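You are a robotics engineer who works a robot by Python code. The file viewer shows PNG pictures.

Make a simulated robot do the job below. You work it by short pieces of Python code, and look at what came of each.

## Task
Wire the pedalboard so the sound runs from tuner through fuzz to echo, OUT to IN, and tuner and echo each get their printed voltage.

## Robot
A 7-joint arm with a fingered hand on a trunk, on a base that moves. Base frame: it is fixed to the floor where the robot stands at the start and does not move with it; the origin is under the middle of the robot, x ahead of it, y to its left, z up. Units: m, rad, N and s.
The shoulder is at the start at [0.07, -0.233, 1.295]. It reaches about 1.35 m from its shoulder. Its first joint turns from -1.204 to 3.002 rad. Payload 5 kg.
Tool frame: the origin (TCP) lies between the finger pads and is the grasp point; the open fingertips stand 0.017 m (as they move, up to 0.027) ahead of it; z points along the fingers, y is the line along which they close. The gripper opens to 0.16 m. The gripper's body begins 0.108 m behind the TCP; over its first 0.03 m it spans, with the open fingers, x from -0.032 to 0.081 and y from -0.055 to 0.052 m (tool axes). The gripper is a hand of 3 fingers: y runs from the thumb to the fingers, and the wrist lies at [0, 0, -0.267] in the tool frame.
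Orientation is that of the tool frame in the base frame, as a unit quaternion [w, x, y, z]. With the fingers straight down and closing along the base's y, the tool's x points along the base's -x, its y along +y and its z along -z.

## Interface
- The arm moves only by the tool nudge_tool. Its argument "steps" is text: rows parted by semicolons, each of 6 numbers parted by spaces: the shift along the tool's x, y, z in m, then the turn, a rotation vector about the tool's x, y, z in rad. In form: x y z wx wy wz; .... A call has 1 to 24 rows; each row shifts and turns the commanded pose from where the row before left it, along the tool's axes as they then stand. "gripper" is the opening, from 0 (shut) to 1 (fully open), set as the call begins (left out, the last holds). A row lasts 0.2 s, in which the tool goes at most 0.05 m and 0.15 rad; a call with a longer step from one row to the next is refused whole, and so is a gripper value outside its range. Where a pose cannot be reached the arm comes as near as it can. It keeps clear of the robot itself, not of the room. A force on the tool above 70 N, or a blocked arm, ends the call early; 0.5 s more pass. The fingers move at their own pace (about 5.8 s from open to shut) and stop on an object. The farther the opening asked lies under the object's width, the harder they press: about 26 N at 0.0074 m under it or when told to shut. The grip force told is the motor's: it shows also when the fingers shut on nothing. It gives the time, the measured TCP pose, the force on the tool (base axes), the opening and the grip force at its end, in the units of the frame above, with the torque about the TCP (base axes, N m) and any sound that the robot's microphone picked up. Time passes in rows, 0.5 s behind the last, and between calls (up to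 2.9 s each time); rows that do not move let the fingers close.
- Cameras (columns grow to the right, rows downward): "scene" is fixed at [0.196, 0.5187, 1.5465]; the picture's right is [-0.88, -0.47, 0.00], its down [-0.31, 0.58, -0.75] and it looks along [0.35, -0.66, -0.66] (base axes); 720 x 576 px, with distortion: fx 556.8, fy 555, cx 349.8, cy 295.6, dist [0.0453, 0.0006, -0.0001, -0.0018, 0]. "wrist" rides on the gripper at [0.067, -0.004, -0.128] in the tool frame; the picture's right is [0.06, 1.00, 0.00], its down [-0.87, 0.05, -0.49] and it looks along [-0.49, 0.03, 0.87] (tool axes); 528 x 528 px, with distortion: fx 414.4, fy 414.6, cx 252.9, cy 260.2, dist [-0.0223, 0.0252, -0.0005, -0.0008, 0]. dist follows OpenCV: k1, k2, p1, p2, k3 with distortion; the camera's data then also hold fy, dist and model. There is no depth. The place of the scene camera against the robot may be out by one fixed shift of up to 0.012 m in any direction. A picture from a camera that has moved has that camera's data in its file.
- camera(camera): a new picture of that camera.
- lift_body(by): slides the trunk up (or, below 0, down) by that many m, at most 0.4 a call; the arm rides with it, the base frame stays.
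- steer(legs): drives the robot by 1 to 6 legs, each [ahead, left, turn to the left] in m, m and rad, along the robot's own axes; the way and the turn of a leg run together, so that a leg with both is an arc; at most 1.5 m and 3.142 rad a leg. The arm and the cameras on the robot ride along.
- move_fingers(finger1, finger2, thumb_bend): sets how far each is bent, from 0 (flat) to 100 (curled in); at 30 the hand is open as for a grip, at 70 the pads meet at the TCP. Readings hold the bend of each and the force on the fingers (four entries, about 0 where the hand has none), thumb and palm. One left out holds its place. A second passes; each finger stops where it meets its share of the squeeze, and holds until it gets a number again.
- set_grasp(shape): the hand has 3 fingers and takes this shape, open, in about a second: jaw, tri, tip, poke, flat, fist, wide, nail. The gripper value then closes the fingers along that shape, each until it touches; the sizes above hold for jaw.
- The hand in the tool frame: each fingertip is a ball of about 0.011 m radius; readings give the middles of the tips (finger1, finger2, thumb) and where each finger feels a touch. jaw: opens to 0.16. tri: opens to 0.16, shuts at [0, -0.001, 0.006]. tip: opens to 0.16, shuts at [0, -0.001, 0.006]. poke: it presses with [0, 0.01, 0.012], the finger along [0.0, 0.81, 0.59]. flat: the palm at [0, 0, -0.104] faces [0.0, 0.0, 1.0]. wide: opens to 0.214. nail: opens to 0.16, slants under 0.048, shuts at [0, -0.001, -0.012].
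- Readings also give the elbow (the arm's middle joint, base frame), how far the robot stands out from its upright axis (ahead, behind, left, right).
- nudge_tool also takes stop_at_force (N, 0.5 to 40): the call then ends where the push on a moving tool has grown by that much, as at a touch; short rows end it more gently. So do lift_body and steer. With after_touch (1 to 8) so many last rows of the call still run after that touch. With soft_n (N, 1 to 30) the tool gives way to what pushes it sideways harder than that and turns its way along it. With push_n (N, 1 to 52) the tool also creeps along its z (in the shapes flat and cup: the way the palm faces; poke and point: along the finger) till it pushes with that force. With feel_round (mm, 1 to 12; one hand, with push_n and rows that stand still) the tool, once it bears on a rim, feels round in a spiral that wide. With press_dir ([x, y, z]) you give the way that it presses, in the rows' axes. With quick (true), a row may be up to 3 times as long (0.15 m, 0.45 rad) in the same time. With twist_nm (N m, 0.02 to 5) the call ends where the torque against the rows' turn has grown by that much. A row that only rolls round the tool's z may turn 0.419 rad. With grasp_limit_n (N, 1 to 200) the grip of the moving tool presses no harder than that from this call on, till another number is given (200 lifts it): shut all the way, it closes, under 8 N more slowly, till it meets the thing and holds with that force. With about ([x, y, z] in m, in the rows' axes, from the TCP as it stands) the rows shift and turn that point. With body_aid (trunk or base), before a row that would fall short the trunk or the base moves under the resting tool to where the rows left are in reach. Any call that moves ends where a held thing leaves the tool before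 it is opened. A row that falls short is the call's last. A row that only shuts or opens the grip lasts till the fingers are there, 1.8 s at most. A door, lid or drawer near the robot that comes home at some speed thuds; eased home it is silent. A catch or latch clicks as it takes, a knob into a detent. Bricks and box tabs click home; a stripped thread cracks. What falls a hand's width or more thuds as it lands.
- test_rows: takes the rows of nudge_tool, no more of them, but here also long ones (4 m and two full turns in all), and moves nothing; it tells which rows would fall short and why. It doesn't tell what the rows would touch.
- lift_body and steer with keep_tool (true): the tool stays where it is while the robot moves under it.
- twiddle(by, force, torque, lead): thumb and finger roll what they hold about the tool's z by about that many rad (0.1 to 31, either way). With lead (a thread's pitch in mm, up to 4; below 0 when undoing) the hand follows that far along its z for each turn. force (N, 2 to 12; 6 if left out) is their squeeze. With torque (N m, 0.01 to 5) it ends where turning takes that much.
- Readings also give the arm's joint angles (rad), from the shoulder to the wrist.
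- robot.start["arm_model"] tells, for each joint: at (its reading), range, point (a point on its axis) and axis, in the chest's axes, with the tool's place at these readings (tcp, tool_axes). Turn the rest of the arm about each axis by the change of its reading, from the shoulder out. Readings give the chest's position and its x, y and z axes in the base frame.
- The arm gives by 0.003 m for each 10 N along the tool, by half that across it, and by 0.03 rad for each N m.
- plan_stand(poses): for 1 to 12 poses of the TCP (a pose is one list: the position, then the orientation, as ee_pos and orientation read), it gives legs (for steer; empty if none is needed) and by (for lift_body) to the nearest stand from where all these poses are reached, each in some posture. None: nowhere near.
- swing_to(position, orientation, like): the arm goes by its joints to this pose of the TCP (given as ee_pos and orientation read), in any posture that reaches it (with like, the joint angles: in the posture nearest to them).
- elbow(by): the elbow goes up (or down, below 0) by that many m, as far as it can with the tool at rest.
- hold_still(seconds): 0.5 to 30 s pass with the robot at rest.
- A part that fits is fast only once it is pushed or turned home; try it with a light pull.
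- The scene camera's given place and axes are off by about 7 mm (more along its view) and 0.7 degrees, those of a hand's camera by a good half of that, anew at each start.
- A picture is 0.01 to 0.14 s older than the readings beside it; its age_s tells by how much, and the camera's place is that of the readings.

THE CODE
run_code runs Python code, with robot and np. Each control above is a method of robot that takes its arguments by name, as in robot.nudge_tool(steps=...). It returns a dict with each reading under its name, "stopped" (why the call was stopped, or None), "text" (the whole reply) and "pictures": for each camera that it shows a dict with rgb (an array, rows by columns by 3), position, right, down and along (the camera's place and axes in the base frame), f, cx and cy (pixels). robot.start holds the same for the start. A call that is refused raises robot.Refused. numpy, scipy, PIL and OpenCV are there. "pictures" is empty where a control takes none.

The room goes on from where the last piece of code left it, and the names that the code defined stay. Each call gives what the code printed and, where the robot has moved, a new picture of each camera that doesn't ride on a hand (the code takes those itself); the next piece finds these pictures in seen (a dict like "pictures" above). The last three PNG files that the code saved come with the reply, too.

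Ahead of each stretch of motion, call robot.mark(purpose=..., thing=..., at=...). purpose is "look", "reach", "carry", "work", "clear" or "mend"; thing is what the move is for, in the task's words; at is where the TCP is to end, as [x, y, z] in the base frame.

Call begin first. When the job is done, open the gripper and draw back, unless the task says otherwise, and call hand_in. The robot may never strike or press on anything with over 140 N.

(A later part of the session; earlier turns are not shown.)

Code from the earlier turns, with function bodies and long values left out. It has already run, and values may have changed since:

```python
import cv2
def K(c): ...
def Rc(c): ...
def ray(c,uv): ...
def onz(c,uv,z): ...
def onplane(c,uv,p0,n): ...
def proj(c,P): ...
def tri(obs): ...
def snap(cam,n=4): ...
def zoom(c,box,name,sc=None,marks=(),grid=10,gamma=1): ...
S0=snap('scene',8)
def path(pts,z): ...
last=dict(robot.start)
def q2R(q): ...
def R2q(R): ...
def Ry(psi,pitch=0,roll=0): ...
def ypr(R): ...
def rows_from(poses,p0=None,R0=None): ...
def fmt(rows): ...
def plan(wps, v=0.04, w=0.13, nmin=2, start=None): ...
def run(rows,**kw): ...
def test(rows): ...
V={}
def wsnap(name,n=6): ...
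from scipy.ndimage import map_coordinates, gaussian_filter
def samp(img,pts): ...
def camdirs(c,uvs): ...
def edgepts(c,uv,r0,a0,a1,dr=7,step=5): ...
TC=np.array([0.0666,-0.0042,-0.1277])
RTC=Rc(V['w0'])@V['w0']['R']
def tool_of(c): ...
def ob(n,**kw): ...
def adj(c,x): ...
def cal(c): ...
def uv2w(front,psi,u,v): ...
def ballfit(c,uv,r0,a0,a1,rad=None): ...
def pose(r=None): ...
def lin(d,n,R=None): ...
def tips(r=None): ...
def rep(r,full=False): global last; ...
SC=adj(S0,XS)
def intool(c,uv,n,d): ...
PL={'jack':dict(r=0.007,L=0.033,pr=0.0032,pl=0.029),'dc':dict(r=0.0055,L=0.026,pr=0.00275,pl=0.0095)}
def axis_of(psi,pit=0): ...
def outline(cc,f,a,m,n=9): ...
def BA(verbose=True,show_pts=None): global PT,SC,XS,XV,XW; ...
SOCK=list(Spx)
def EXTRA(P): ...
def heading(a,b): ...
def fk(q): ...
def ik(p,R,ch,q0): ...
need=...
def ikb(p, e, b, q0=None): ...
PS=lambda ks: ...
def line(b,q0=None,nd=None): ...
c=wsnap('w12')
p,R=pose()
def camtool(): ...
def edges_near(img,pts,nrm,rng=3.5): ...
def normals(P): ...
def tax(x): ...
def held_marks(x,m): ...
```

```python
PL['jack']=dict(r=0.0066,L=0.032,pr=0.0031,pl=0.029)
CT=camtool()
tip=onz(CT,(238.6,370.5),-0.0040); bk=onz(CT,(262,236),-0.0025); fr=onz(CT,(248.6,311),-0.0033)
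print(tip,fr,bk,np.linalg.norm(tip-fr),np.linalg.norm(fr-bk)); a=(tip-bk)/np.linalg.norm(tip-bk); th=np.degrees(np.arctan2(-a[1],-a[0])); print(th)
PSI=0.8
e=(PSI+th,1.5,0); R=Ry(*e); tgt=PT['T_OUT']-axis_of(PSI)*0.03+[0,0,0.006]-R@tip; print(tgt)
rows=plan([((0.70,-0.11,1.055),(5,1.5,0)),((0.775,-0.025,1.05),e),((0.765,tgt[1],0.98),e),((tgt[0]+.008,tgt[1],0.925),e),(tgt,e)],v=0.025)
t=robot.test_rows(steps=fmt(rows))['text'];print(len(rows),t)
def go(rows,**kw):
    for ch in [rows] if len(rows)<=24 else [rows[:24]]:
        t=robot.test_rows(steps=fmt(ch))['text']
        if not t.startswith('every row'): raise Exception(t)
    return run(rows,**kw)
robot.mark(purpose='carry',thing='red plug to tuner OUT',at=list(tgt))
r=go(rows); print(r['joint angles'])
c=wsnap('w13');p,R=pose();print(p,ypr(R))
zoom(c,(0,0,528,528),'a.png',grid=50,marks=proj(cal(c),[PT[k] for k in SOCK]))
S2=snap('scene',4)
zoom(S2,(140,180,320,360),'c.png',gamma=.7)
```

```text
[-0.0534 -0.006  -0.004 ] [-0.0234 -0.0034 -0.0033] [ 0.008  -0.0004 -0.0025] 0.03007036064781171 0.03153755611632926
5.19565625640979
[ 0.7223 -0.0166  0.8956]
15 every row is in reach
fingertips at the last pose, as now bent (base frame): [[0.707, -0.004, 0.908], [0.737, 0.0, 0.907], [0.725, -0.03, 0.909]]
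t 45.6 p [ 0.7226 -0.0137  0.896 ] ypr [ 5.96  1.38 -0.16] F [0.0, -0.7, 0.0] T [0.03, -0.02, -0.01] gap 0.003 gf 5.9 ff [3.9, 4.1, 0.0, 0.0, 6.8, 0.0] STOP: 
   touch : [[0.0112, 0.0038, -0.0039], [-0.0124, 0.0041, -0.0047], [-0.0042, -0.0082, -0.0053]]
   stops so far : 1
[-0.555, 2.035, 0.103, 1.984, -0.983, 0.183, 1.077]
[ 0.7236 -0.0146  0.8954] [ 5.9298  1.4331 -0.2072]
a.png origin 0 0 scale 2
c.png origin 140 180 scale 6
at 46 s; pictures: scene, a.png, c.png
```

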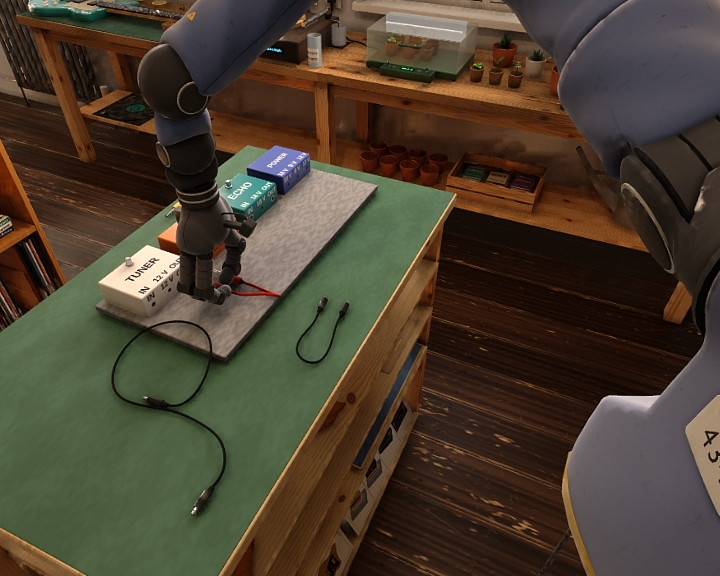

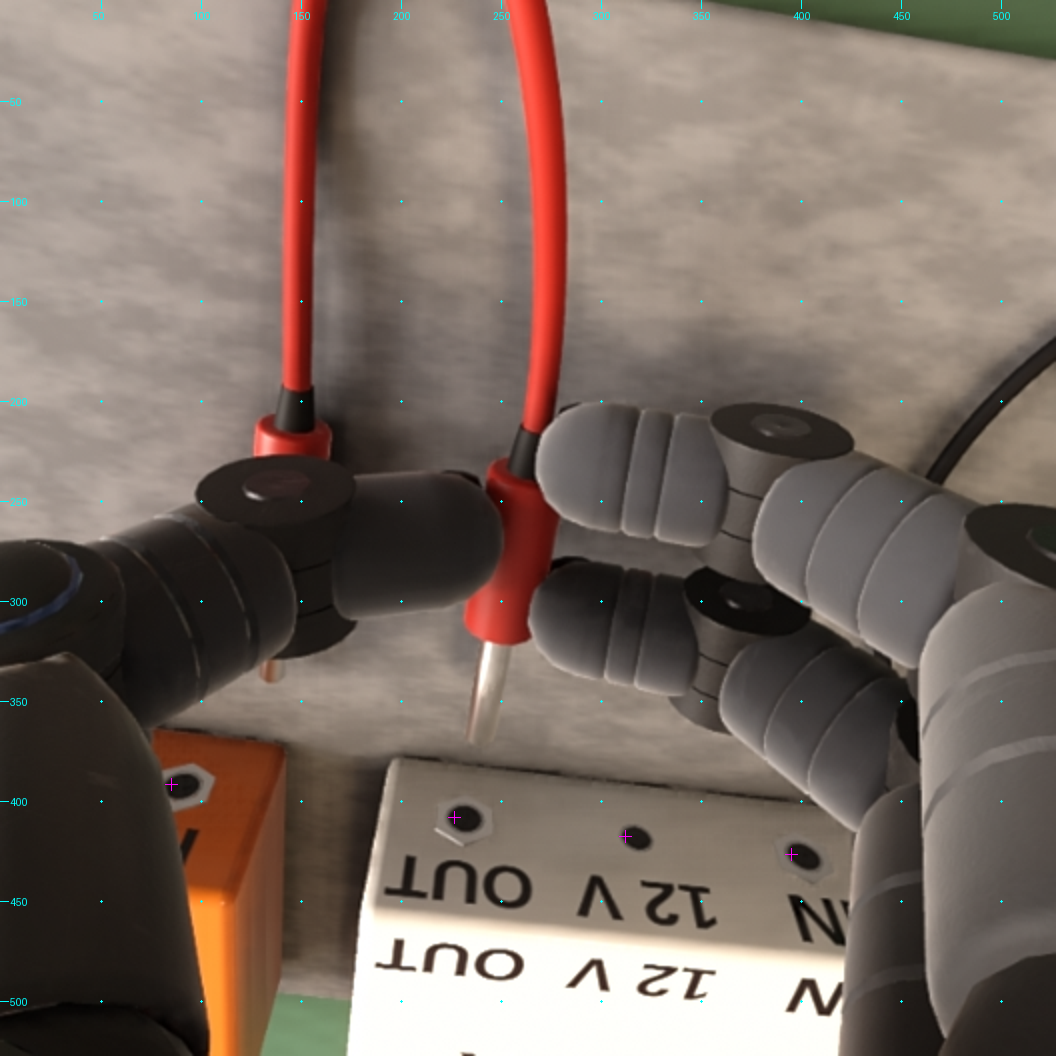

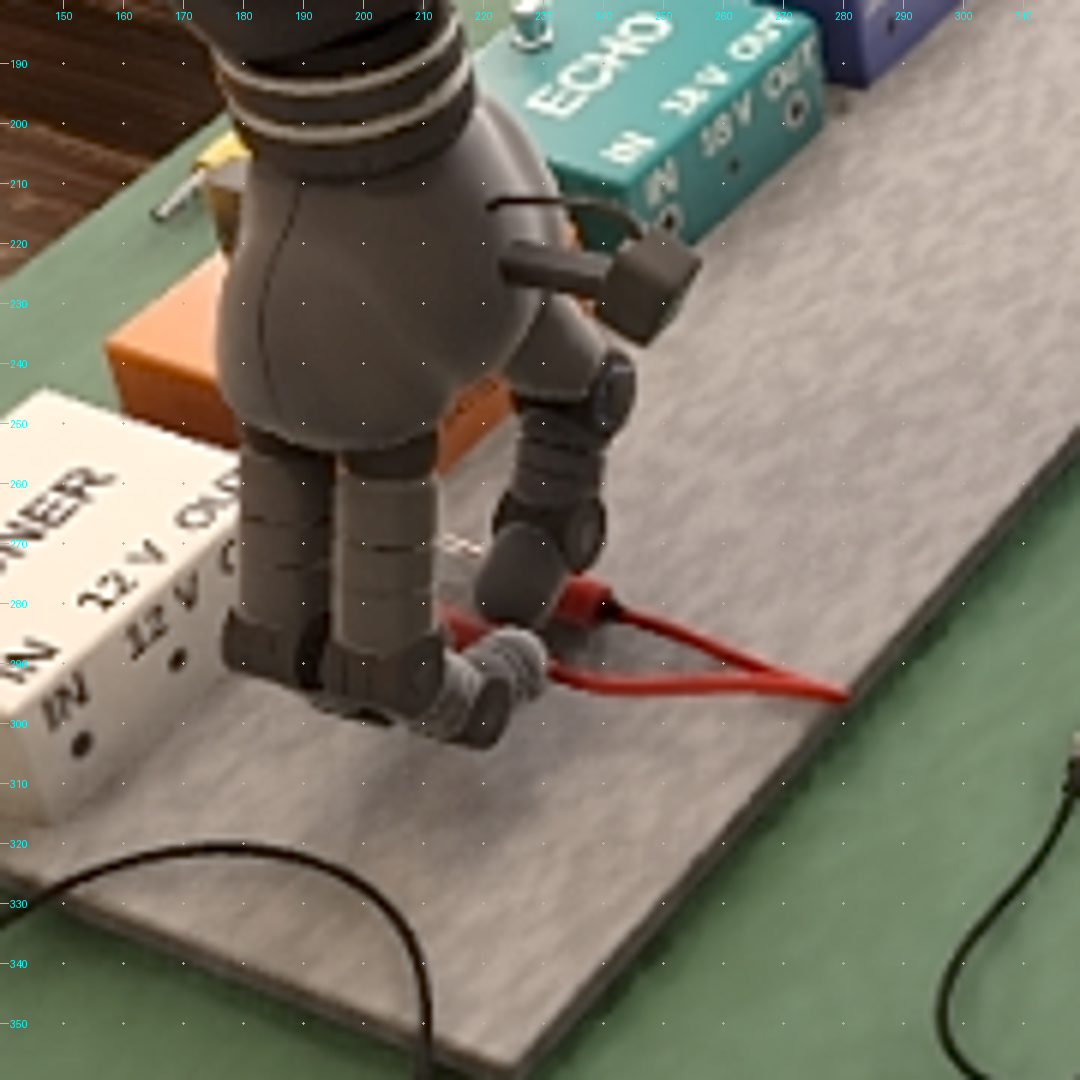

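```python
from scipy.ndimage import label
def hole(c,uv,rad=14,up=4):
    u,v=int(round(uv[0])),int(round(uv[1])); g=c['rgb'][v-rad:v+rad+1,u-rad:u+rad+1].astype(np.float32).max(2)
    G=cv2.resize(g,None,fx=up,fy=up,interpolation=cv2.INTER_CUBIC); m=G.shape[0]//2
    lo=np.median(G[m-up:m+up,m-up:m+up]); hi=np.percentile(G,70)
    L,n=label(G<(lo+hi)/2); M=L==L[m,m]; yy,xx=np.nonzero(M)
    return np.array([(xx.mean()+.5)/up-.5+u-rad,(yy.mean()+.5)/up-.5+v-rad]),(np.ptp(xx)/up,np.ptp(yy)/up)
mk=[]
for k,uv in dict(T_OUT=(232,409),T_12=(318,418),T_IN=(402,427),F_IN=(91,392)).items():
    h,s=hole(V['w13'],uv,11); print(k,h,s); ob(k,w13=tuple(h)+(.3,)); mk.append(h)
for k,uv in dict(w11=(195,320.5),w12=(202.5,324)).items():
    h,s=hole(V[k],uv,6); print(k,h,s); ob('F_OUT',**{k:tuple(h)+(.4,)})
zoom(V['w13'],(200,340,340,440),'a.png',marks=mk)
BA(show_pts=lambda n:n in SOCK)
def sock_in_tool(view,name):
    C=adj(V[view],XW+XV[view]); Q=Rc(C)@(PT[name]-C['position']); CT=camtool(); return CT['position']+Rc(CT).T@Q
print(XV['w13'],sock_in_tool('w13','T_OUT'))
```

```text
T_OUT [232.0447 408.8941] (np.float64(16.75), np.float64(13.0))
T_12 [317.9019 418.6478] (np.float64(14.5), np.float64(11.75))
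T_IN [401.4819 427.9043] (np.float64(16.25), np.float64(13.25))
F_IN [ 88.5742 393.5588] (np.float64(19.75), np.float64(17.25))
w11 [195.8704 320.7648] (np.float64(9.5), np.float64(5.25))
w12 [202.808  323.8537] (np.float64(9.5), np.float64(5.5))
a.png origin 200 340 scale 7
w0 rms 0.16 []
w1 rms 0.12 []
w11 rms 0.23 []
w12 rms 0.16 []
w13 rms 0.04 []
w2 rms 0.16 []
w3 rms 0.22 []
S rms 0.16 []
XW [-0.0017 -0.0017 -0.0049 -0.0037  0.011   0.0004] [0.0007 0.0007 0.0012 0.0036 0.0032 0.0029]
XS [ 0.0011  0.0144  0.0087  0.012  -0.0011 -0.0028] [0.0064 0.0048 0.0036 0.0046 0.0056 0.0036]
P_12 [ 0.8126 -0.4463  0.8933] [0.0012 0.0012 0.0014]
P_9 [ 0.8119 -0.4065  0.8933] [0.0012 0.0012 0.0014]
P_18 [ 0.8111 -0.3666  0.8933] [0.0012 0.0012 0.0014]
T_IN [0.803  0.0656 0.8933] [0.0011 0.001  0.0014]
T_12 [0.8037 0.0257 0.8933] [0.0011 0.0009 0.0014]
T_OUT [ 0.8043 -0.0142  0.8933] [0.0011 0.0008 0.0014]
F_IN [ 0.806  -0.0786  0.8933] [0.0011 0.0008 0.0014]
F_OUT [ 0.807  -0.1584  0.8932] [0.001  0.0009 0.0014]
E_IN [ 0.8084 -0.2224  0.8933] [0.0011 0.0011 0.0014]
E_18 [ 0.8091 -0.2622  0.8933] [0.0011 0.0011 0.0014]
E_OUT [ 0.8099 -0.3021  0.8933] [0.0012 0.0011 0.0014]
[ 0.     -0.0006  0.0002 -0.0002 -0.     -0.0001] [-0.0809 -0.0079 -0.0004]
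at 46 s; pictures: a.png
```

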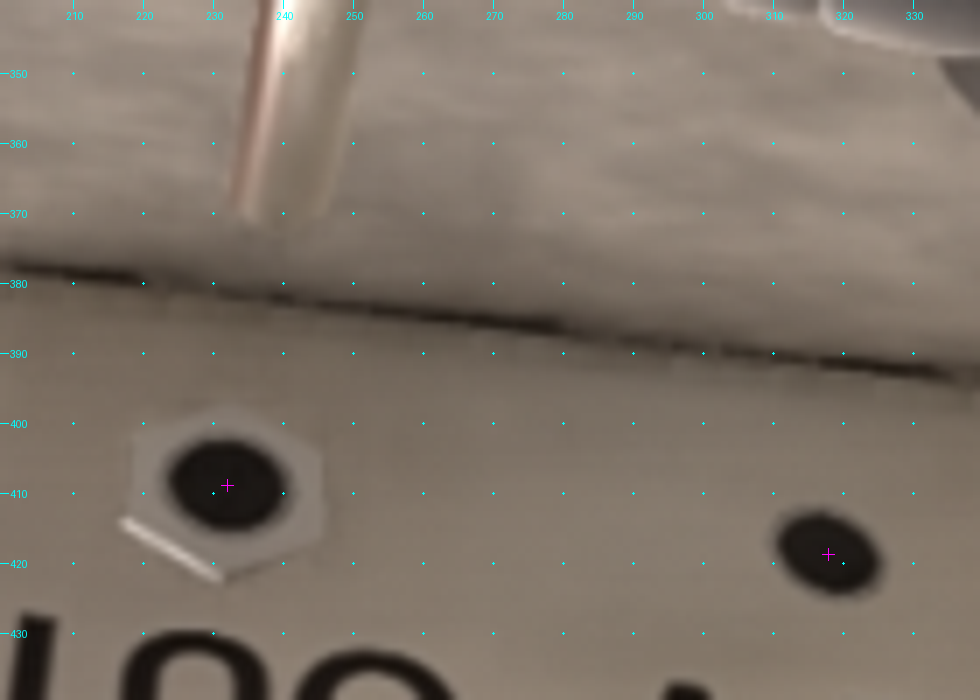

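```python
ob('F_IN',w13=(91,392.3,1.0))
def EXTRA(P):
    z=np.array([P[k][2] for k in SOCK]); A=P['T_IN'];B=P['P_12']; d=(B-A)[:2]; d=d/np.linalg.norm(d)
    off=[(P[k]-A)[0]*d[1]-(P[k]-A)[1]*d[0] for k in SOCK]
    gaps=np.array([np.linalg.norm(P[a]-P[b])/n for a,b,n in [('T_IN','T_12',1),('T_12','T_OUT',1),('F_IN','F_OUT',2),('E_IN','E_18',1),('E_18','E_OUT',1),('P_18','P_9',1),('P_9','P_12',1)]])
    return np.r_[(z-z.mean())/.0002,np.array(off)/.0005,(gaps-.04)/.0002,(np.mean([P[k][2] for k in('rAf','rAb','rBf','rBb')])-0.8662)/.0008]
BA(False,show_pts=lambda n:n in SOCK)
PSI=heading(PT['T_IN'],PT['P_12'])-90; print(PSI)
CT=camtool()
tip=onz(CT,(239.3,369.5),-0.0040); bk=onz(CT,(262.3,236),-0.0025); a=(tip-bk)/np.linalg.norm(tip-bk); th=np.degrees(np.arctan2(-a[1],-a[0]))
s=sock_in_tool('w13','T_OUT'); p,R=pose(); print(tip,th,s,R@(s-tip))
e=(PSI+th,1.2,0); tgt=p+R@s-axis_of(PSI)*0.003-Ry(*e)@tip
r=go(plan([(tgt,e)],v=0.008))
c=wsnap('w14');p,R=pose();print(p,ypr(R),tgt)
zoom(c,(190,300,340,420),'a.png',marks=proj(CT,[tip,tip+a*.003]))
```

```text
XW [-0.0016 -0.0016 -0.005  -0.0039  0.0118  0.0019] [0.0007 0.0007 0.0012 0.0036 0.0032 0.003 ]
XS [ 0.0007  0.0134  0.0075  0.0131 -0.0015 -0.0026] [0.0064 0.0048 0.0032 0.0045 0.0056 0.0036]
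P_12 [ 0.8126 -0.4464  0.8929] [0.0012 0.0012 0.0014]
P_9 [ 0.812  -0.4064  0.8929] [0.0012 0.0012 0.0014]
P_18 [ 0.8112 -0.3664  0.8929] [0.0011 0.0012 0.0013]
T_IN [0.8035 0.0657 0.8929] [0.001  0.0008 0.0013]
T_12 [0.8043 0.0257 0.8929] [0.001  0.0008 0.0013]
T_OUT [ 0.805  -0.0143  0.8929] [0.001  0.0008 0.0014]
F_IN [ 0.8061 -0.0782  0.8929] [0.001  0.0009 0.0014]
F_OUT [ 0.8073 -0.1582  0.8929] [0.0009 0.0009 0.0014]
E_IN [ 0.8087 -0.2223  0.8929] [0.001  0.0011 0.0014]
E_18 [ 0.8094 -0.2623  0.8929] [0.001  0.0011 0.0014]
E_OUT [ 0.8101 -0.3022  0.8929] [0.0011 0.0011 0.0014]
1.0181987735356586
[-0.0531 -0.0056 -0.004 ] 4.86386823743555 [-0.0815 -0.0078  0.0001] [ 0.0284  0.0007 -0.0048]
t 47.1 p [ 0.7486 -0.0136  0.8899] ypr [ 6.07  1.26 -0.05] F [0.3, 0.1, -0.6] T [0.01, 0.0, 0.03] gap 0.003 gf 5.6 ff [3.8, 4.1, 0.0, 0.1, 6.8, 0.0] STOP: 
   touch : [[0.011, 0.004, -0.0037], [-0.0115, 0.0044, -0.0051], [-0.004, -0.0086, -0.0044]]
   stops so far : 1
[ 0.7471 -0.0138  0.8896] [5.9794 1.1892 0.0017] [ 0.749  -0.0139  0.8904]
a.png origin 190 300 scale 7
at 47 s; pictures: scene, a.png
```

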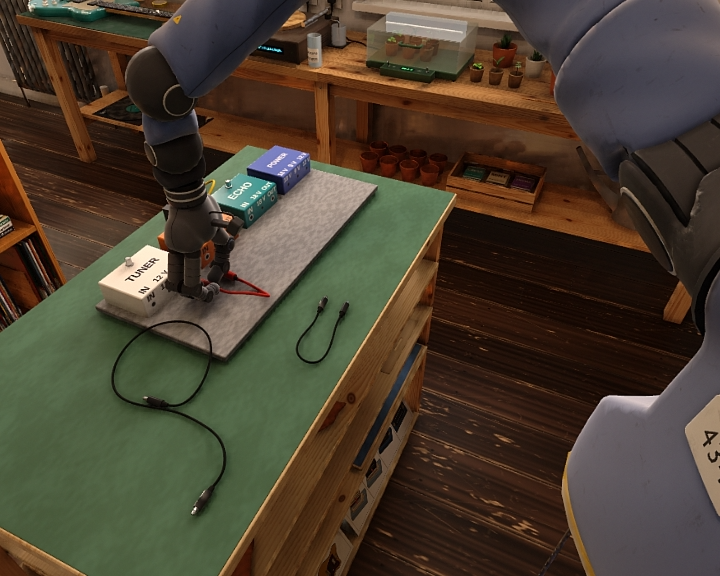

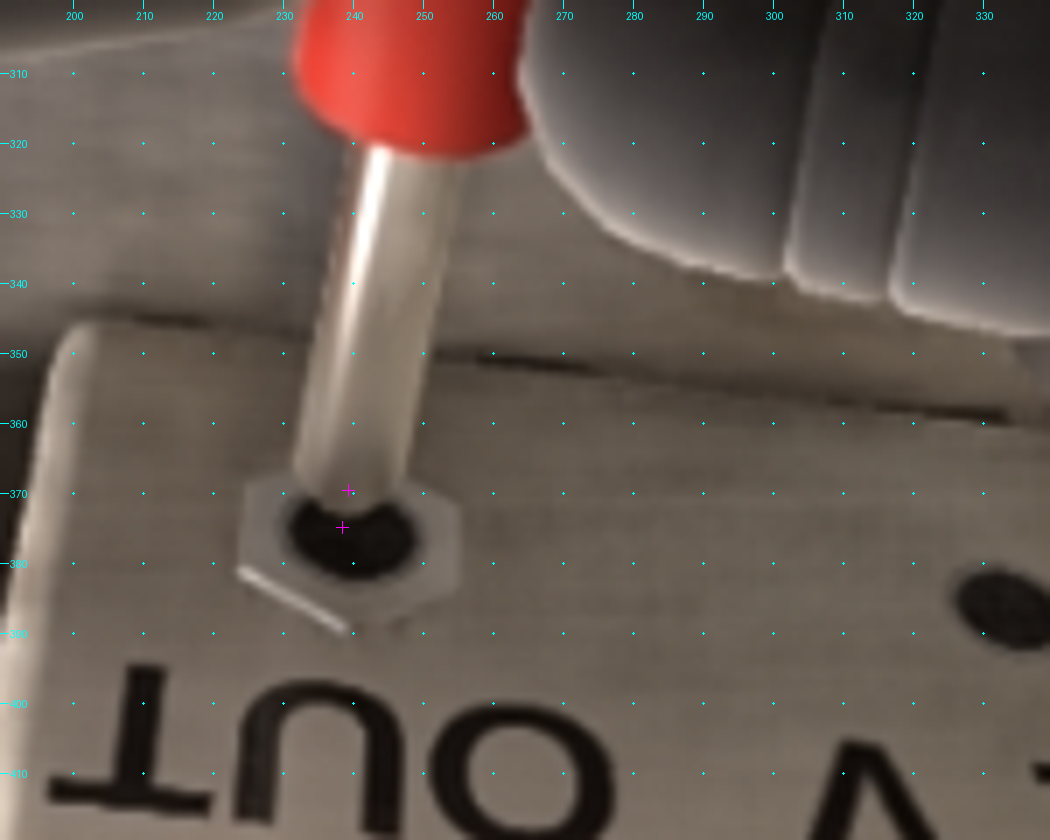

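```python
robot.mark(purpose='work',thing='push red plug into tuner OUT',at=[0.782,-0.013,0.890])
A_=axis_of(PSI); R=pose()[1]
rows=np.vstack([lin(A_*.0015+[0,.0006,.0004],1,R),lin(A_*.0135,9,R)])
r=run(rows,stop_at_force=3)
c=wsnap('w15');p,R=pose();print(p,ypr(R))
zoom(c,(120,190,380,430),'a.png',marks=proj(CT,[tip,bk]),grid=20)
```

```text
t 49.9 p [ 0.7627 -0.0116  0.8902] ypr [ 6.07  1.15 -0.05] F [-0.9, -0.7, -0.3] T [0.01, -0.03, -0.05] gap 0.0029 gf 7.7 ff [3.8, 4.5, 0.1, 0.1, 8.1, 0.1] STOP: stopped in row 10: the force on the tool changed by as much as was asked; the commanded pose now lies on the row's line, as far along as the tool got
   touch : [[0.0106, 0.0041, -0.0043], [-0.0114, 0.0036, -0.0043], [-0.0039, -0.0077, -0.0041]]
   stops so far : 1
[ 0.7609 -0.0119  0.8901] [ 5.7645  1.168  -0.0647]
a.png origin 120 190 scale 4
at 50 s; pictures: scene, a.png
```

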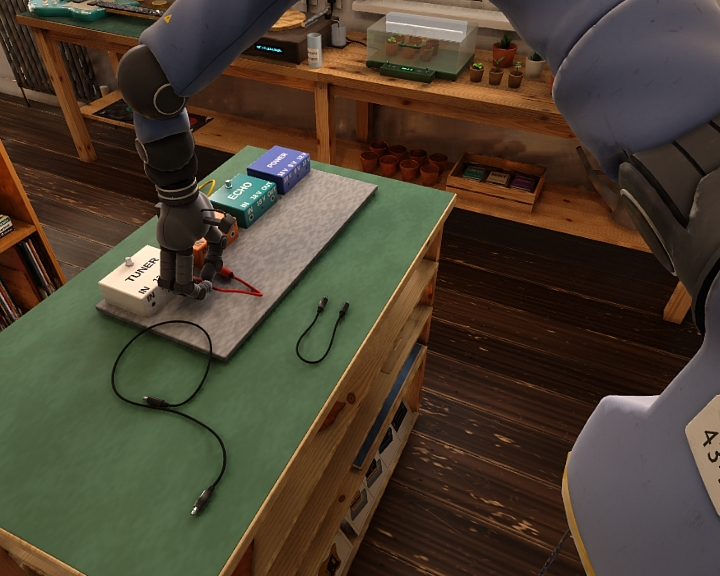

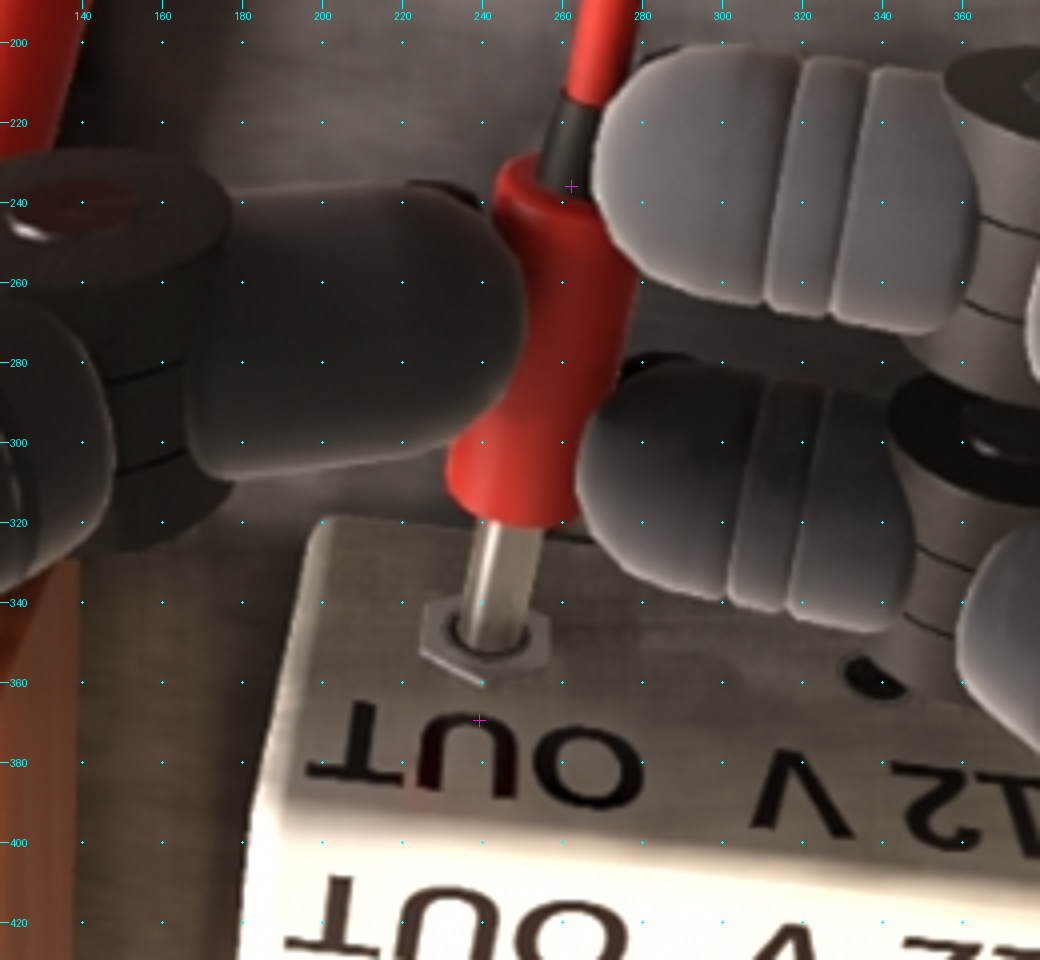

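```python
R=pose()[1]
rows=np.vstack([lin(A_*.012+[0,-.0005,0],6,R),lin(A_*.009,9,R)])
r=run(rows,stop_at_force=14,grasp_limit_n=14)
c=wsnap('w16');p,R=pose();print(p,ypr(R))
zoom(c,(120,190,380,430),'a.png',marks=proj(CT,[tip,bk]),grid=20)
```

```text
t 52.1 p [ 0.772  -0.0107  0.8901] ypr [ 6.07  1.15 -0.05] F [1.8, -2.3, 0.0] T [-0.04, 0.01, -0.05] gap 0.002 gf 14.6 ff [7.1, 7.3, 0.1, 0.1, 15.2, 0.1] STOP: stopped in row 9: the force on the tool changed by as much as was asked; the commanded pose now lies on the row's line, as far along as the tool got
   touch : [[0.0113, 0.0026, -0.0031], [-0.011, 0.0042, -0.0045], [-0.0047, -0.0081, -0.004]]
   stops so far : 1
[ 0.7698 -0.0126  0.8899] [5.8526 1.2402 0.0649]
a.png origin 120 190 scale 4
at 52 s; pictures: scene, a.png
```

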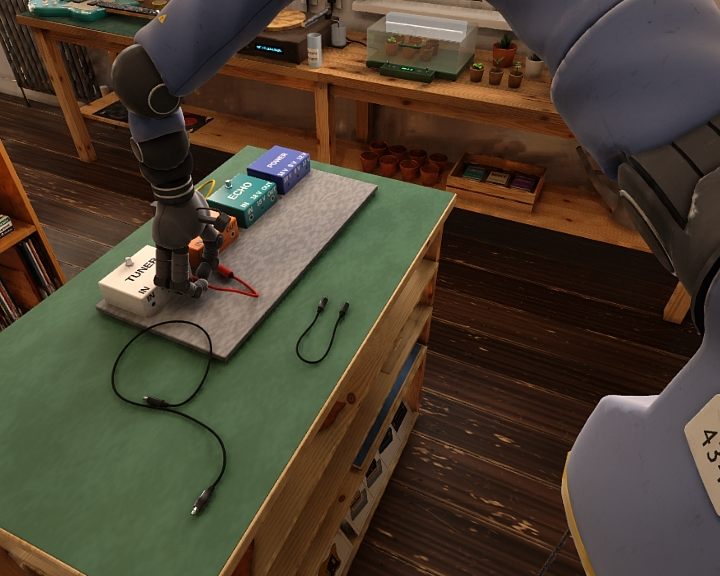

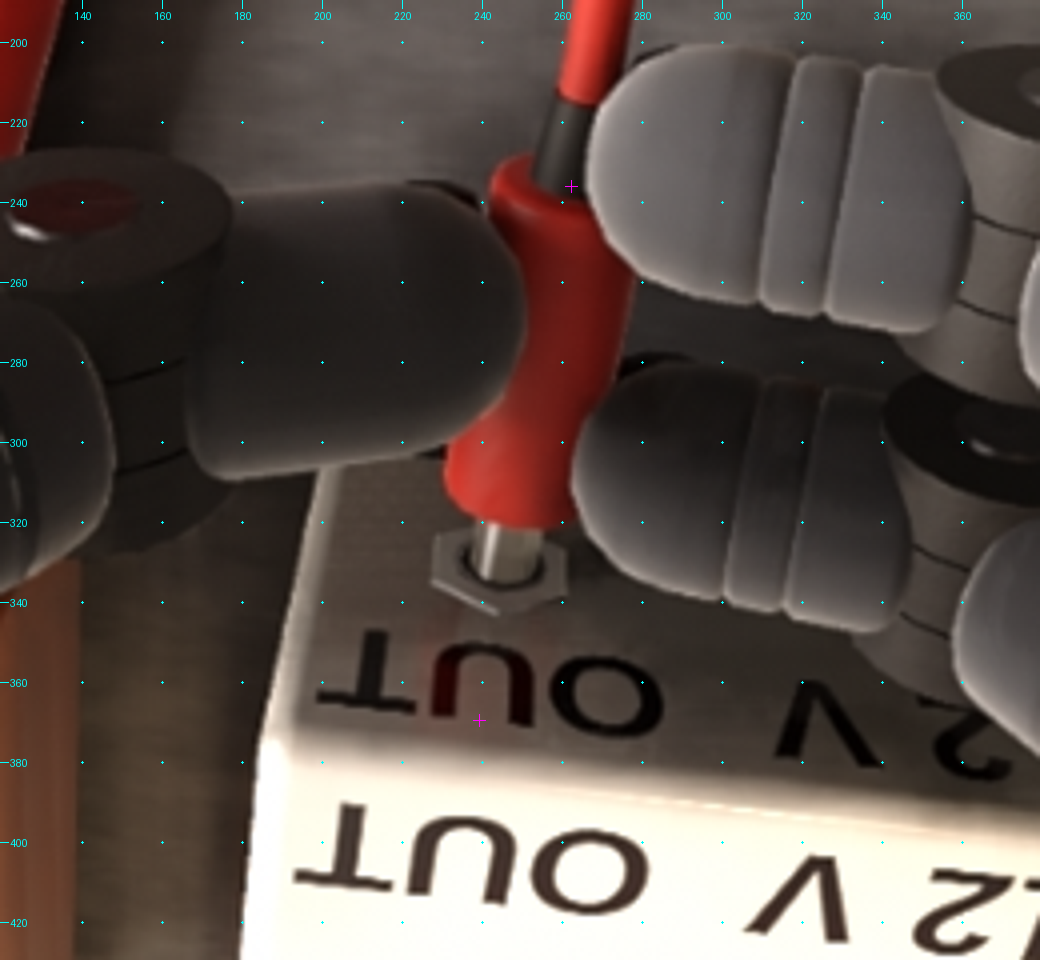

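```python
def shift(c,box,ref=None):
    ref=ref or S0; x0,y0,x1,y1=box
    a=cv2.cvtColor(ref['rgb'][y0:y1,x0:x1],cv2.COLOR_RGB2GRAY).astype(np.float32); b=cv2.cvtColor(c['rgb'][y0:y1,x0:x1],cv2.COLOR_RGB2GRAY).astype(np.float32)
    try:
        cc,W=cv2.findTransformECC(a,b,np.eye(2,3,dtype=np.float32),cv2.MOTION_TRANSLATION,(3,100,1e-5),None,1); return W[:,2].round(2),round(cc,2)
    except Exception as ex: return None
def moved():
    c=snap('scene',4); print('tuner',shift(c,(90,250,140,312)),'board',shift(c,(213,340,245,368)),'power',shift(c,(262,140,315,180)),'fuzz',shift(c,(155,215,200,245)),'echo',shift(c,(218,174,255,200))); return c
S2=moved(); print(last['text'])
zoom(S2,(140,220,270,330),'c.png',gamma=.7)
zoom(V['w16'],(0,0,528,528),'a.png',grid=50,gamma=.8)
```

```text
tuner (array([0.  , 0.01], dtype=float32), 1.0) board (array([ 0.02, -0.03], dtype=float32), 1.0) power (array([ 0.01, -0.02], dtype=float32), 1.0) fuzz None echo (array([-0.  , -0.02], dtype=float32), 1.0)
time_s: 52.1
ee_pos: [0.772, -0.0107, 0.8901]
orientation: [-0.01, -0.053, 0.999, -0.001]
wrist_force: [1.8, -2.3, 0.0]
torque: [-0.04, 0.01, -0.05]
finger_gap: 0.002
gripper_force: 14.6
shape: nail
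bend: [74.0, 74.0, 59.0]
finger forces: [7.1, 7.3, 0.1, 0.1, 15.2, 0.1]
fingertips: [[0.0154, 0.01, -0.0117], [-0.0148, 0.0117, -0.0109], [0.0, -0.0165, -0.0124]]
touch: [[0.0113, 0.0026, -0.0031], [-0.011, 0.0042, -0.0045], [-0.0047, -0.0081, -0.004]]
joint angles: [-0.646, 2.075, 0.152, 1.871, -0.942, 0.236, 1.033]
elbow: [0.526, -0.2686, 1.4927]
joints allow a turn about the tool's z of: [2.094, -4.189]
trunk travel left (down, up): [-0.686, 0.254]
robot x, y, heading: [-0.083, 0.2052, 0.56]
stands out: [0.676, 0.28, 0.28, 0.827]
chest position: [-0.0774, 0.1991, 1.2938]
chest axes: [[0.8474, 0.5309, -0.0032], [-0.5309, 0.8474, 0.0062], [0.006, -0.0035, 1.0]]
stops so far: 1
stopped in row 9: the force on the tool changed by as much as was asked; the commanded pose now lies on the row's line, as far along as the tool got
c.png origin 140 220 scale 8
a.png origin 0 0 scale 2
at 52 s; pictures: c.png, a.png
```

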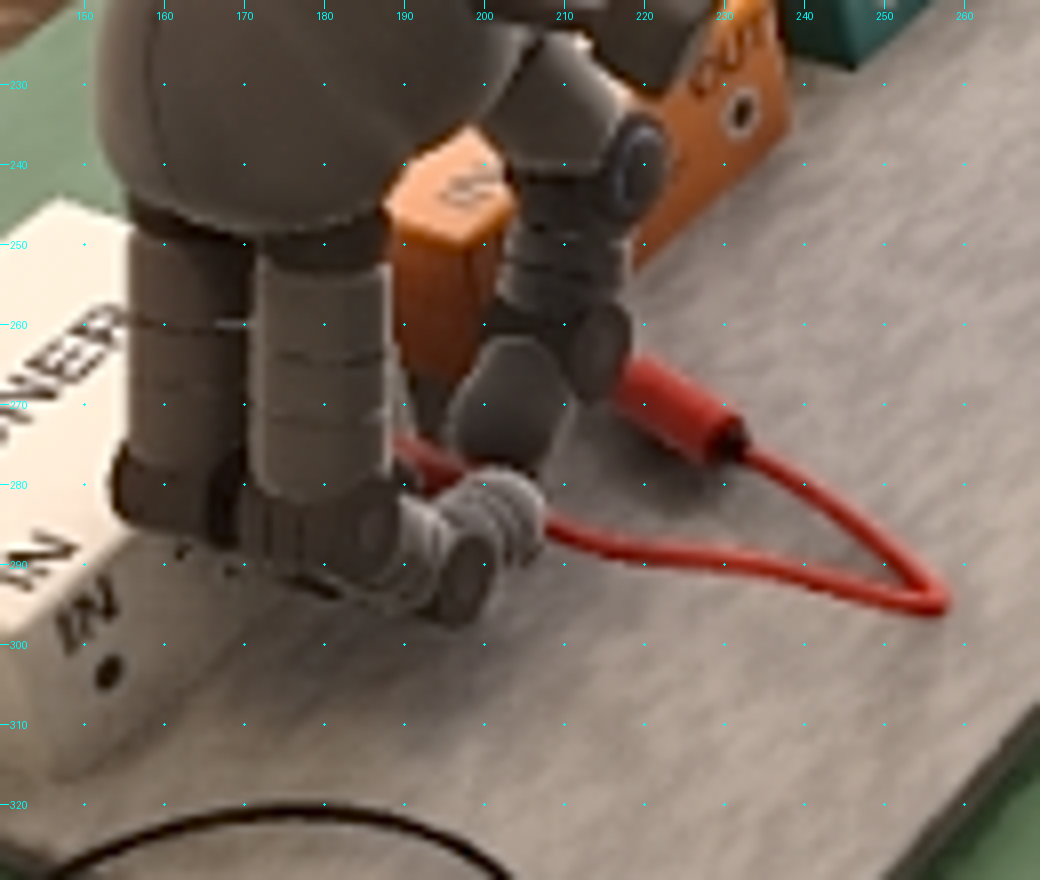

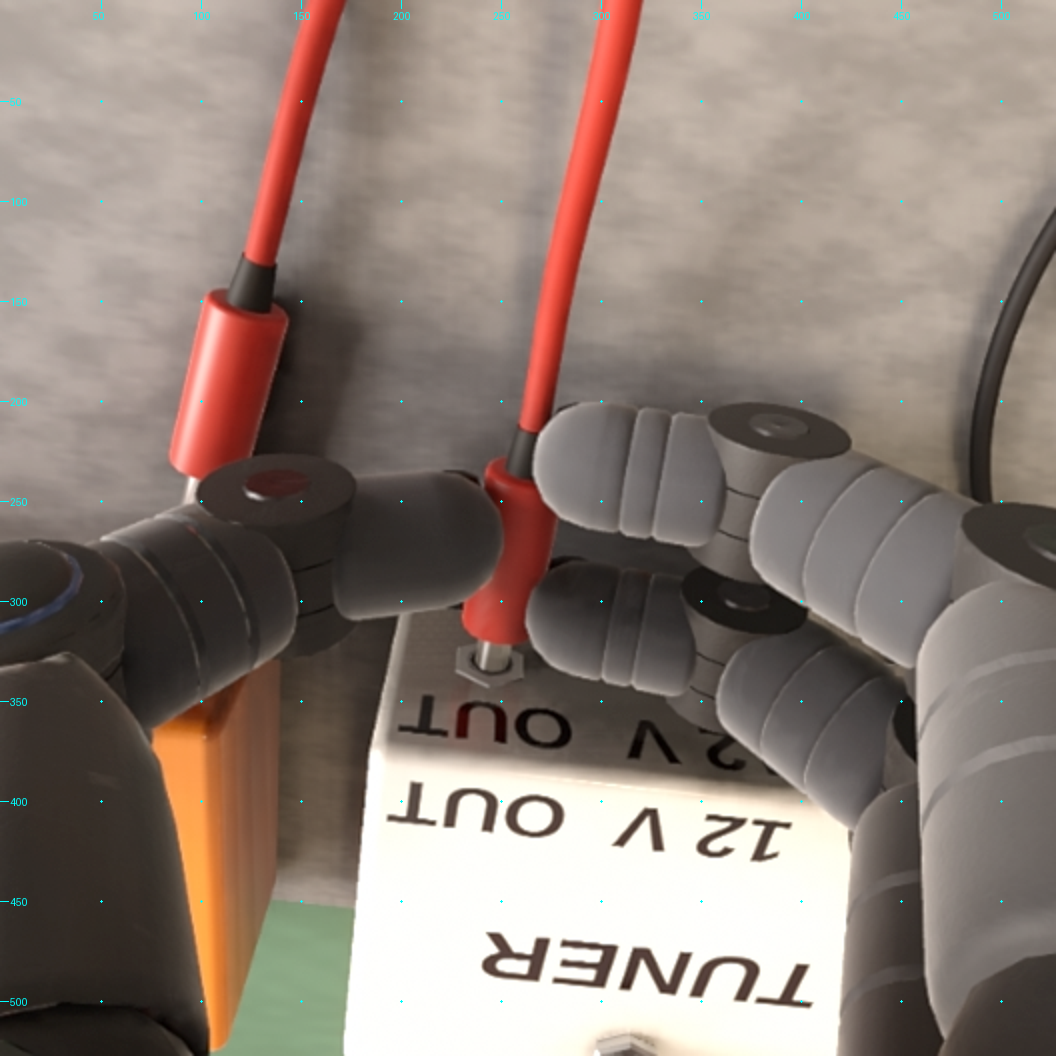

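```python
R=pose()[1]
def nutv(c,ref=V['w16'],box=(235,348,290,382)):
    x0,y0,x1,y1=box; T=cv2.cvtColor(ref['rgb'][y0:y1,x0:x1],cv2.COLOR_RGB2GRAY); I=cv2.cvtColor(c['rgb'][y0-35:y1+8,x0-10:x1+15],cv2.COLOR_RGB2GRAY)
    M=cv2.matchTemplate(cv2.resize(I,None,fx=4,fy=4,interpolation=2),cv2.resize(T,None,fx=4,fy=4,interpolation=2),cv2.TM_CCOEFF_NORMED); j,i=np.unravel_index(M.argmax(),M.shape); return i/4-10,j/4-35
for i,d in enumerate([.003,.002,.0015,.0015,.0015,.0015,.0015]):
    rows=np.vstack([lin(A_*d+([0,-.0006,0] if i==0 else 0),2,R)])
    r=run(rows,**(dict(grasp_limit_n=22) if i==0 else {}))
    c=snap('wrist',1); print('   moved px',nutv(c))
    if r['stopped'] or r['wrist_force'][0]<-17 or 'sound' in r['text']: break
print(r['text'])
c=wsnap('w17');p,R=pose();print(p,ypr(R))
zoom(c,(120,190,380,430),'a.png',marks=proj(CT,[tip,bk]),grid=20)
```

```text
t 52.6 p [ 0.7721 -0.0109  0.8901] ypr [ 6.07  1.26 -0.05] F [-7.5, -1.2, -0.1] T [0.03, -0.01, -0.07] gap 0.002 gf 22.2 ff [11.8, 10.3, 0.1, 0.0, 18.9, 0.0] STOP: 
   touch : [[0.0107, 0.0032, -0.003], [-0.0107, 0.0039, -0.004], [-0.0046, -0.0079, -0.003]]
   stops so far : 1
   moved px (np.float64(0.5), np.float64(0.0))
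t 53.3 p [ 0.7743 -0.012   0.8898] ypr [ 6.07  1.26 -0.05] F [-8.3, -1.6, 0.7] T [-0.04, -0.02, -0.07] gap 0.002 gf 22.2 ff [13.4, 10.7, 0.0, 0.1, 19.3, 0.0] STOP: 
   touch : [[0.0102, 0.0033, -0.0032], [-0.0102, 0.0043, -0.0039], [-0.0054, -0.0079, -0.0021]]
   stops so far : 1
   moved px (np.float64(2.5), np.float64(-5.0))
t 54.2 p [ 0.7755 -0.0112  0.8906] ypr [ 6.07  1.26 -0.05] F [-10.9, -1.7, 1.6] T [-0.03, -0.04, -0.07] gap 0.002 gf 21.8 ff [13.6, 10.7, 0.1, 0.0, 19.4, 0.0] STOP: 
   touch : [[0.0102, 0.0027, -0.0033], [-0.0116, 0.0037, -0.0044], [-0.0046, -0.0078, -0.0041]]
   stops so far : 1
   moved px (np.float64(2.75), np.float64(-6.75))
t 55.0 p [ 0.7772 -0.0115  0.8903] ypr [ 6.07  1.26 -0.05] F [-8.1, -2.2, 1.6] T [0.0, -0.05, -0.03] gap 0.002 gf 22.0 ff [13.5, 11.2, 0.0, 0.0, 19.6, 0.1] STOP: 
   touch : [[0.0104, 0.0029, -0.0033], [-0.0112, 0.0034, -0.0043], [-0.0051, -0.0079, -0.0041]]
   stops so far : 1
   moved px (np.float64(3.5), np.float64(-10.75))
t 55.5 p [ 0.7775 -0.0114  0.8903] ypr [ 6.07  1.26 -0.05] F [-12.3, -3.2, 1.5] T [-0.01, -0.01, -0.06] gap 0.0019 gf 22.7 ff [14.3, 11.1, 0.0, 0.0, 20.2, 0.0] STOP: 
   touch : [[0.0102, 0.0027, -0.0027], [-0.0107, 0.0045, -0.0044], [-0.0048, -0.0078, -0.0043]]
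   stops so far : 1
   moved px (np.float64(3.25), np.float64(-11.75))
t 56.4 p [ 0.7804 -0.0124  0.8902] ypr [ 6.07  1.26 -0.05] F [-11.7, -0.9, 2.5] T [0.04, -0.07, -0.05] gap 0.0019 gf 22.4 ff [14.8, 11.9, 0.0, 0.0, 19.7, 0.1] STOP: 
   touch : [[0.0104, 0.004, -0.0031], [-0.0106, 0.0043, -0.004], [-0.0046, -0.0079, -0.0044]]
   stops so far : 1
   moved px (np.float64(4.75), np.float64(-16.0))
t 57.0 p [ 0.7798 -0.0131  0.8899] ypr [ 6.07  1.26 -0.05] F [-11.6, -0.4, 2.5] T [-0.02, -0.05, 0.02] gap 0.0019 gf 22.3 ff [14.8, 13.0, 0.0, 0.0, 19.6, 0.1] STOP: 
   touch : [[0.0097, 0.0032, -0.0034], [-0.0121, 0.0047, -0.0036], [-0.0048, -0.0079, -0.0039]]
   heard : snap
   stops so far : 1
   moved px (np.float64(5.5), np.float64(-17.5))
time_s: 57.0
ee_pos: [0.7798, -0.0131, 0.8899]
orientation: [-0.011, -0.053, 0.999, -0.001]
wrist_force: [-11.6, -0.4, 2.5]
torque: [-0.02, -0.05, 0.02]
finger_gap: 0.0019
gripper_force: 22.3
shape: nail
bend: [74.0, 74.0, 60.0]
finger forces: [14.8, 13.0, 0.0, 0.0, 19.6, 0.1]
fingertips: [[0.0154, 0.01, -0.0117], [-0.0148, 0.0117, -0.0109], [0.0, -0.0165, -0.0124]]
touch: [[0.0097, 0.0032, -0.0034], [-0.0121, 0.0047, -0.0036], [-0.0048, -0.0079, -0.0039]]
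joint angles: [-0.667, 2.086, 0.161, 1.843, -0.934, 0.253, 1.023]
elbow: [0.5302, -0.2605, 1.4923]
joints allow a turn about the tool's z of: [2.094, -4.189]
trunk travel left (down, up): [-0.686, 0.254]
robot x, y, heading: [-0.0832, 0.2052, 0.56]
stands out: [0.683, 0.28, 0.28, 0.823]
chest position: [-0.0792, 0.1989, 1.2961]
chest axes: [[0.8475, 0.5307, -0.0022], [-0.5307, 0.8475, 0.0053], [0.0046, -0.0033, 1.0]]
heard: snap
stops so far: 1
[ 0.7787 -0.0126  0.8909] [ 6.0188  1.2191 -0.0755]
a.png origin 120 190 scale 4
at 57 s; pictures: scene, a.png
```

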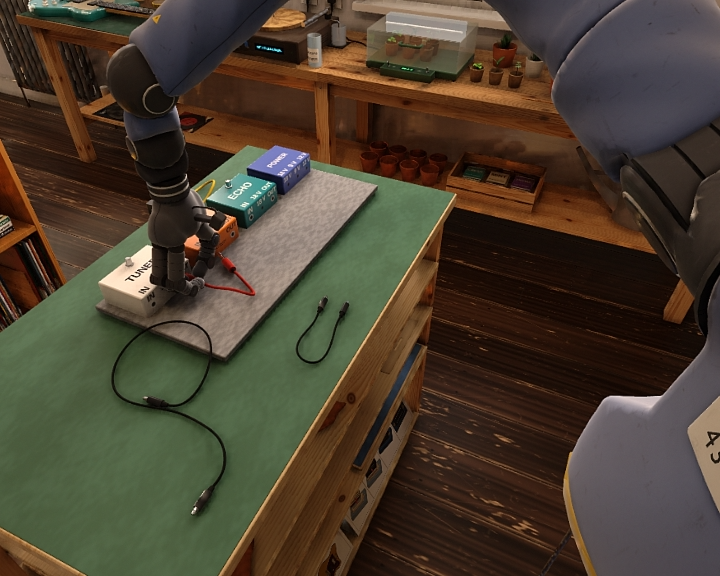

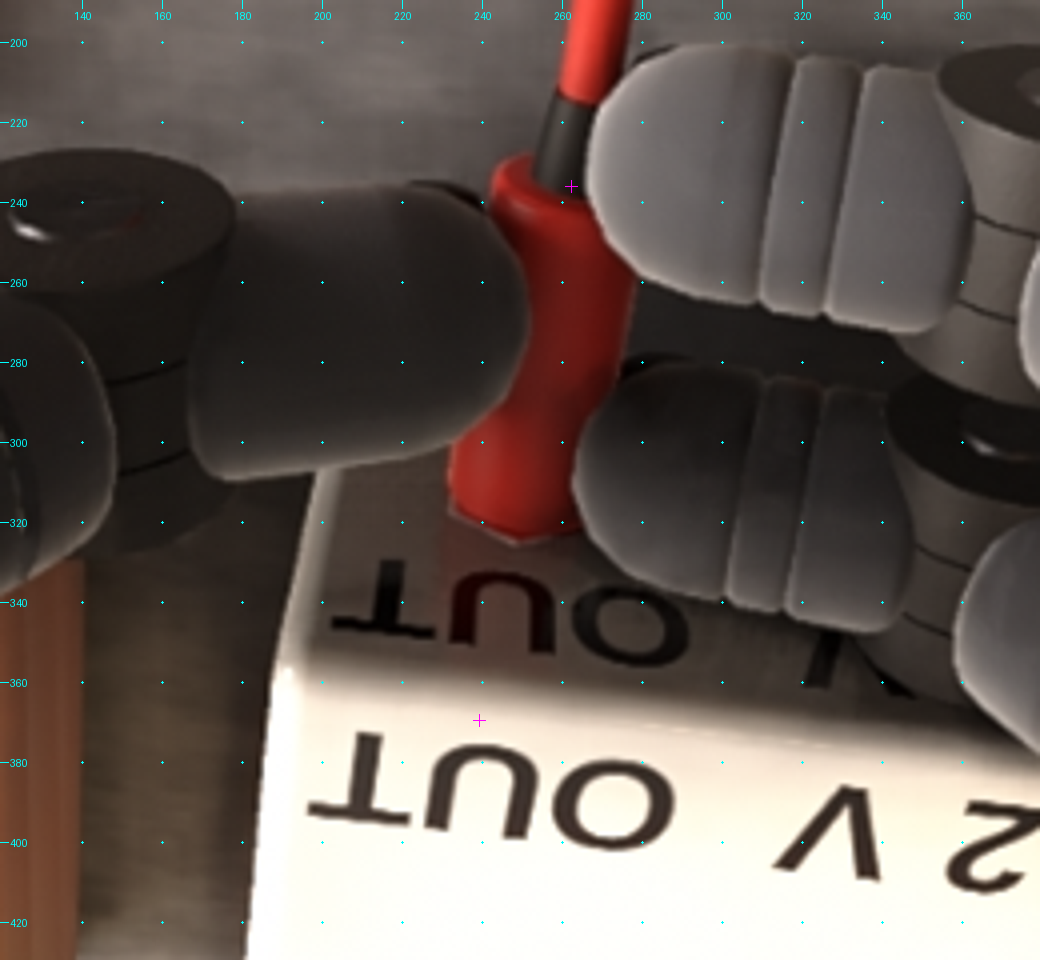

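```python
R=pose()[1]
r=run(lin(-A_*.003+[0,0,.0004],2,R))
c=snap('wrist',1); print('   moved px',nutv(c))
robot.mark(purpose='clear',thing='red plug in tuner OUT',at=[0.755,-0.03,0.925])
r=run(np.zeros((1,6)),gripper=0.023/0.16)
p,R=pose()
robot.mark(purpose='reach',thing='red patch lead, second plug',at=[0.752,-0.07,0.875])
r=go(plan([(p+[-.004,0,.022],(6,1,0)),((0.752,-0.06,0.925),(3,0,2))],v=0.015))
c=wsnap('w18');p,R=pose();print(p,ypr(R))
zoom(c,(0,0,528,528),'a.png',grid=50)
zoom(c,(170,150,400,380),'b.png',grid=10)
S2=moved();zoom(S2,(140,220,270,330),'c.png',gamma=.7)
```

```text
t 57.8 p [ 0.7798 -0.0129  0.8902] ypr [ 6.07  1.15 -0.05] F [-4.7, -1.3, -0.6] T [0.02, 0.03, -0.01] gap 0.0019 gf 21.6 ff [12.0, 12.3, 0.1, 0.0, 20.2, 0.1] STOP: 
   touch : [[0.0106, 0.0021, -0.0035], [-0.0121, 0.0037, -0.0035], [-0.0047, -0.008, -0.0036]]
   stops so far : 1
   moved px (np.float64(5.0), np.float64(-18.25))
t 59.6 p [ 0.7798 -0.0129  0.8904] ypr [ 6.07  1.15 -0.05] F [0.2, -0.2, 0.1] T [0.0, 0.01, -0.01] gap 0.0234 gf 0.1 ff [0.1, 0.1, 0.1, 0.1, 0.0, 0.1] STOP: 
   mean force : [-0.54, -0.29, -0.1]
   stops so far : 1
t 62.1 p [ 0.755  -0.0597  0.9241] ypr [3.21 0.17 2.18] F [0.4, 0.0, -0.1] T [0.0, 0.0, 0.01] gap 0.0232 gf 0.1 ff [0.0, 0.0, 0.1, 0.0, 0.0, 0.0] STOP: 
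   stops so far : 1
[ 0.7549 -0.0602  0.9243] [3.0817 0.1846 2.0741]
a.png origin 0 0 scale 2
b.png origin 170 150 scale 4
tuner (array([-0.01,  0.01], dtype=float32), 1.0) board (array([-0.01, -0.03], dtype=float32), 1.0) power (array([-0.  , -0.02], dtype=float32), 1.0) fuzz None echo None
c.png origin 140 220 scale 8
at 62 s; pictures: scene, a.png, b.png, c.png
```

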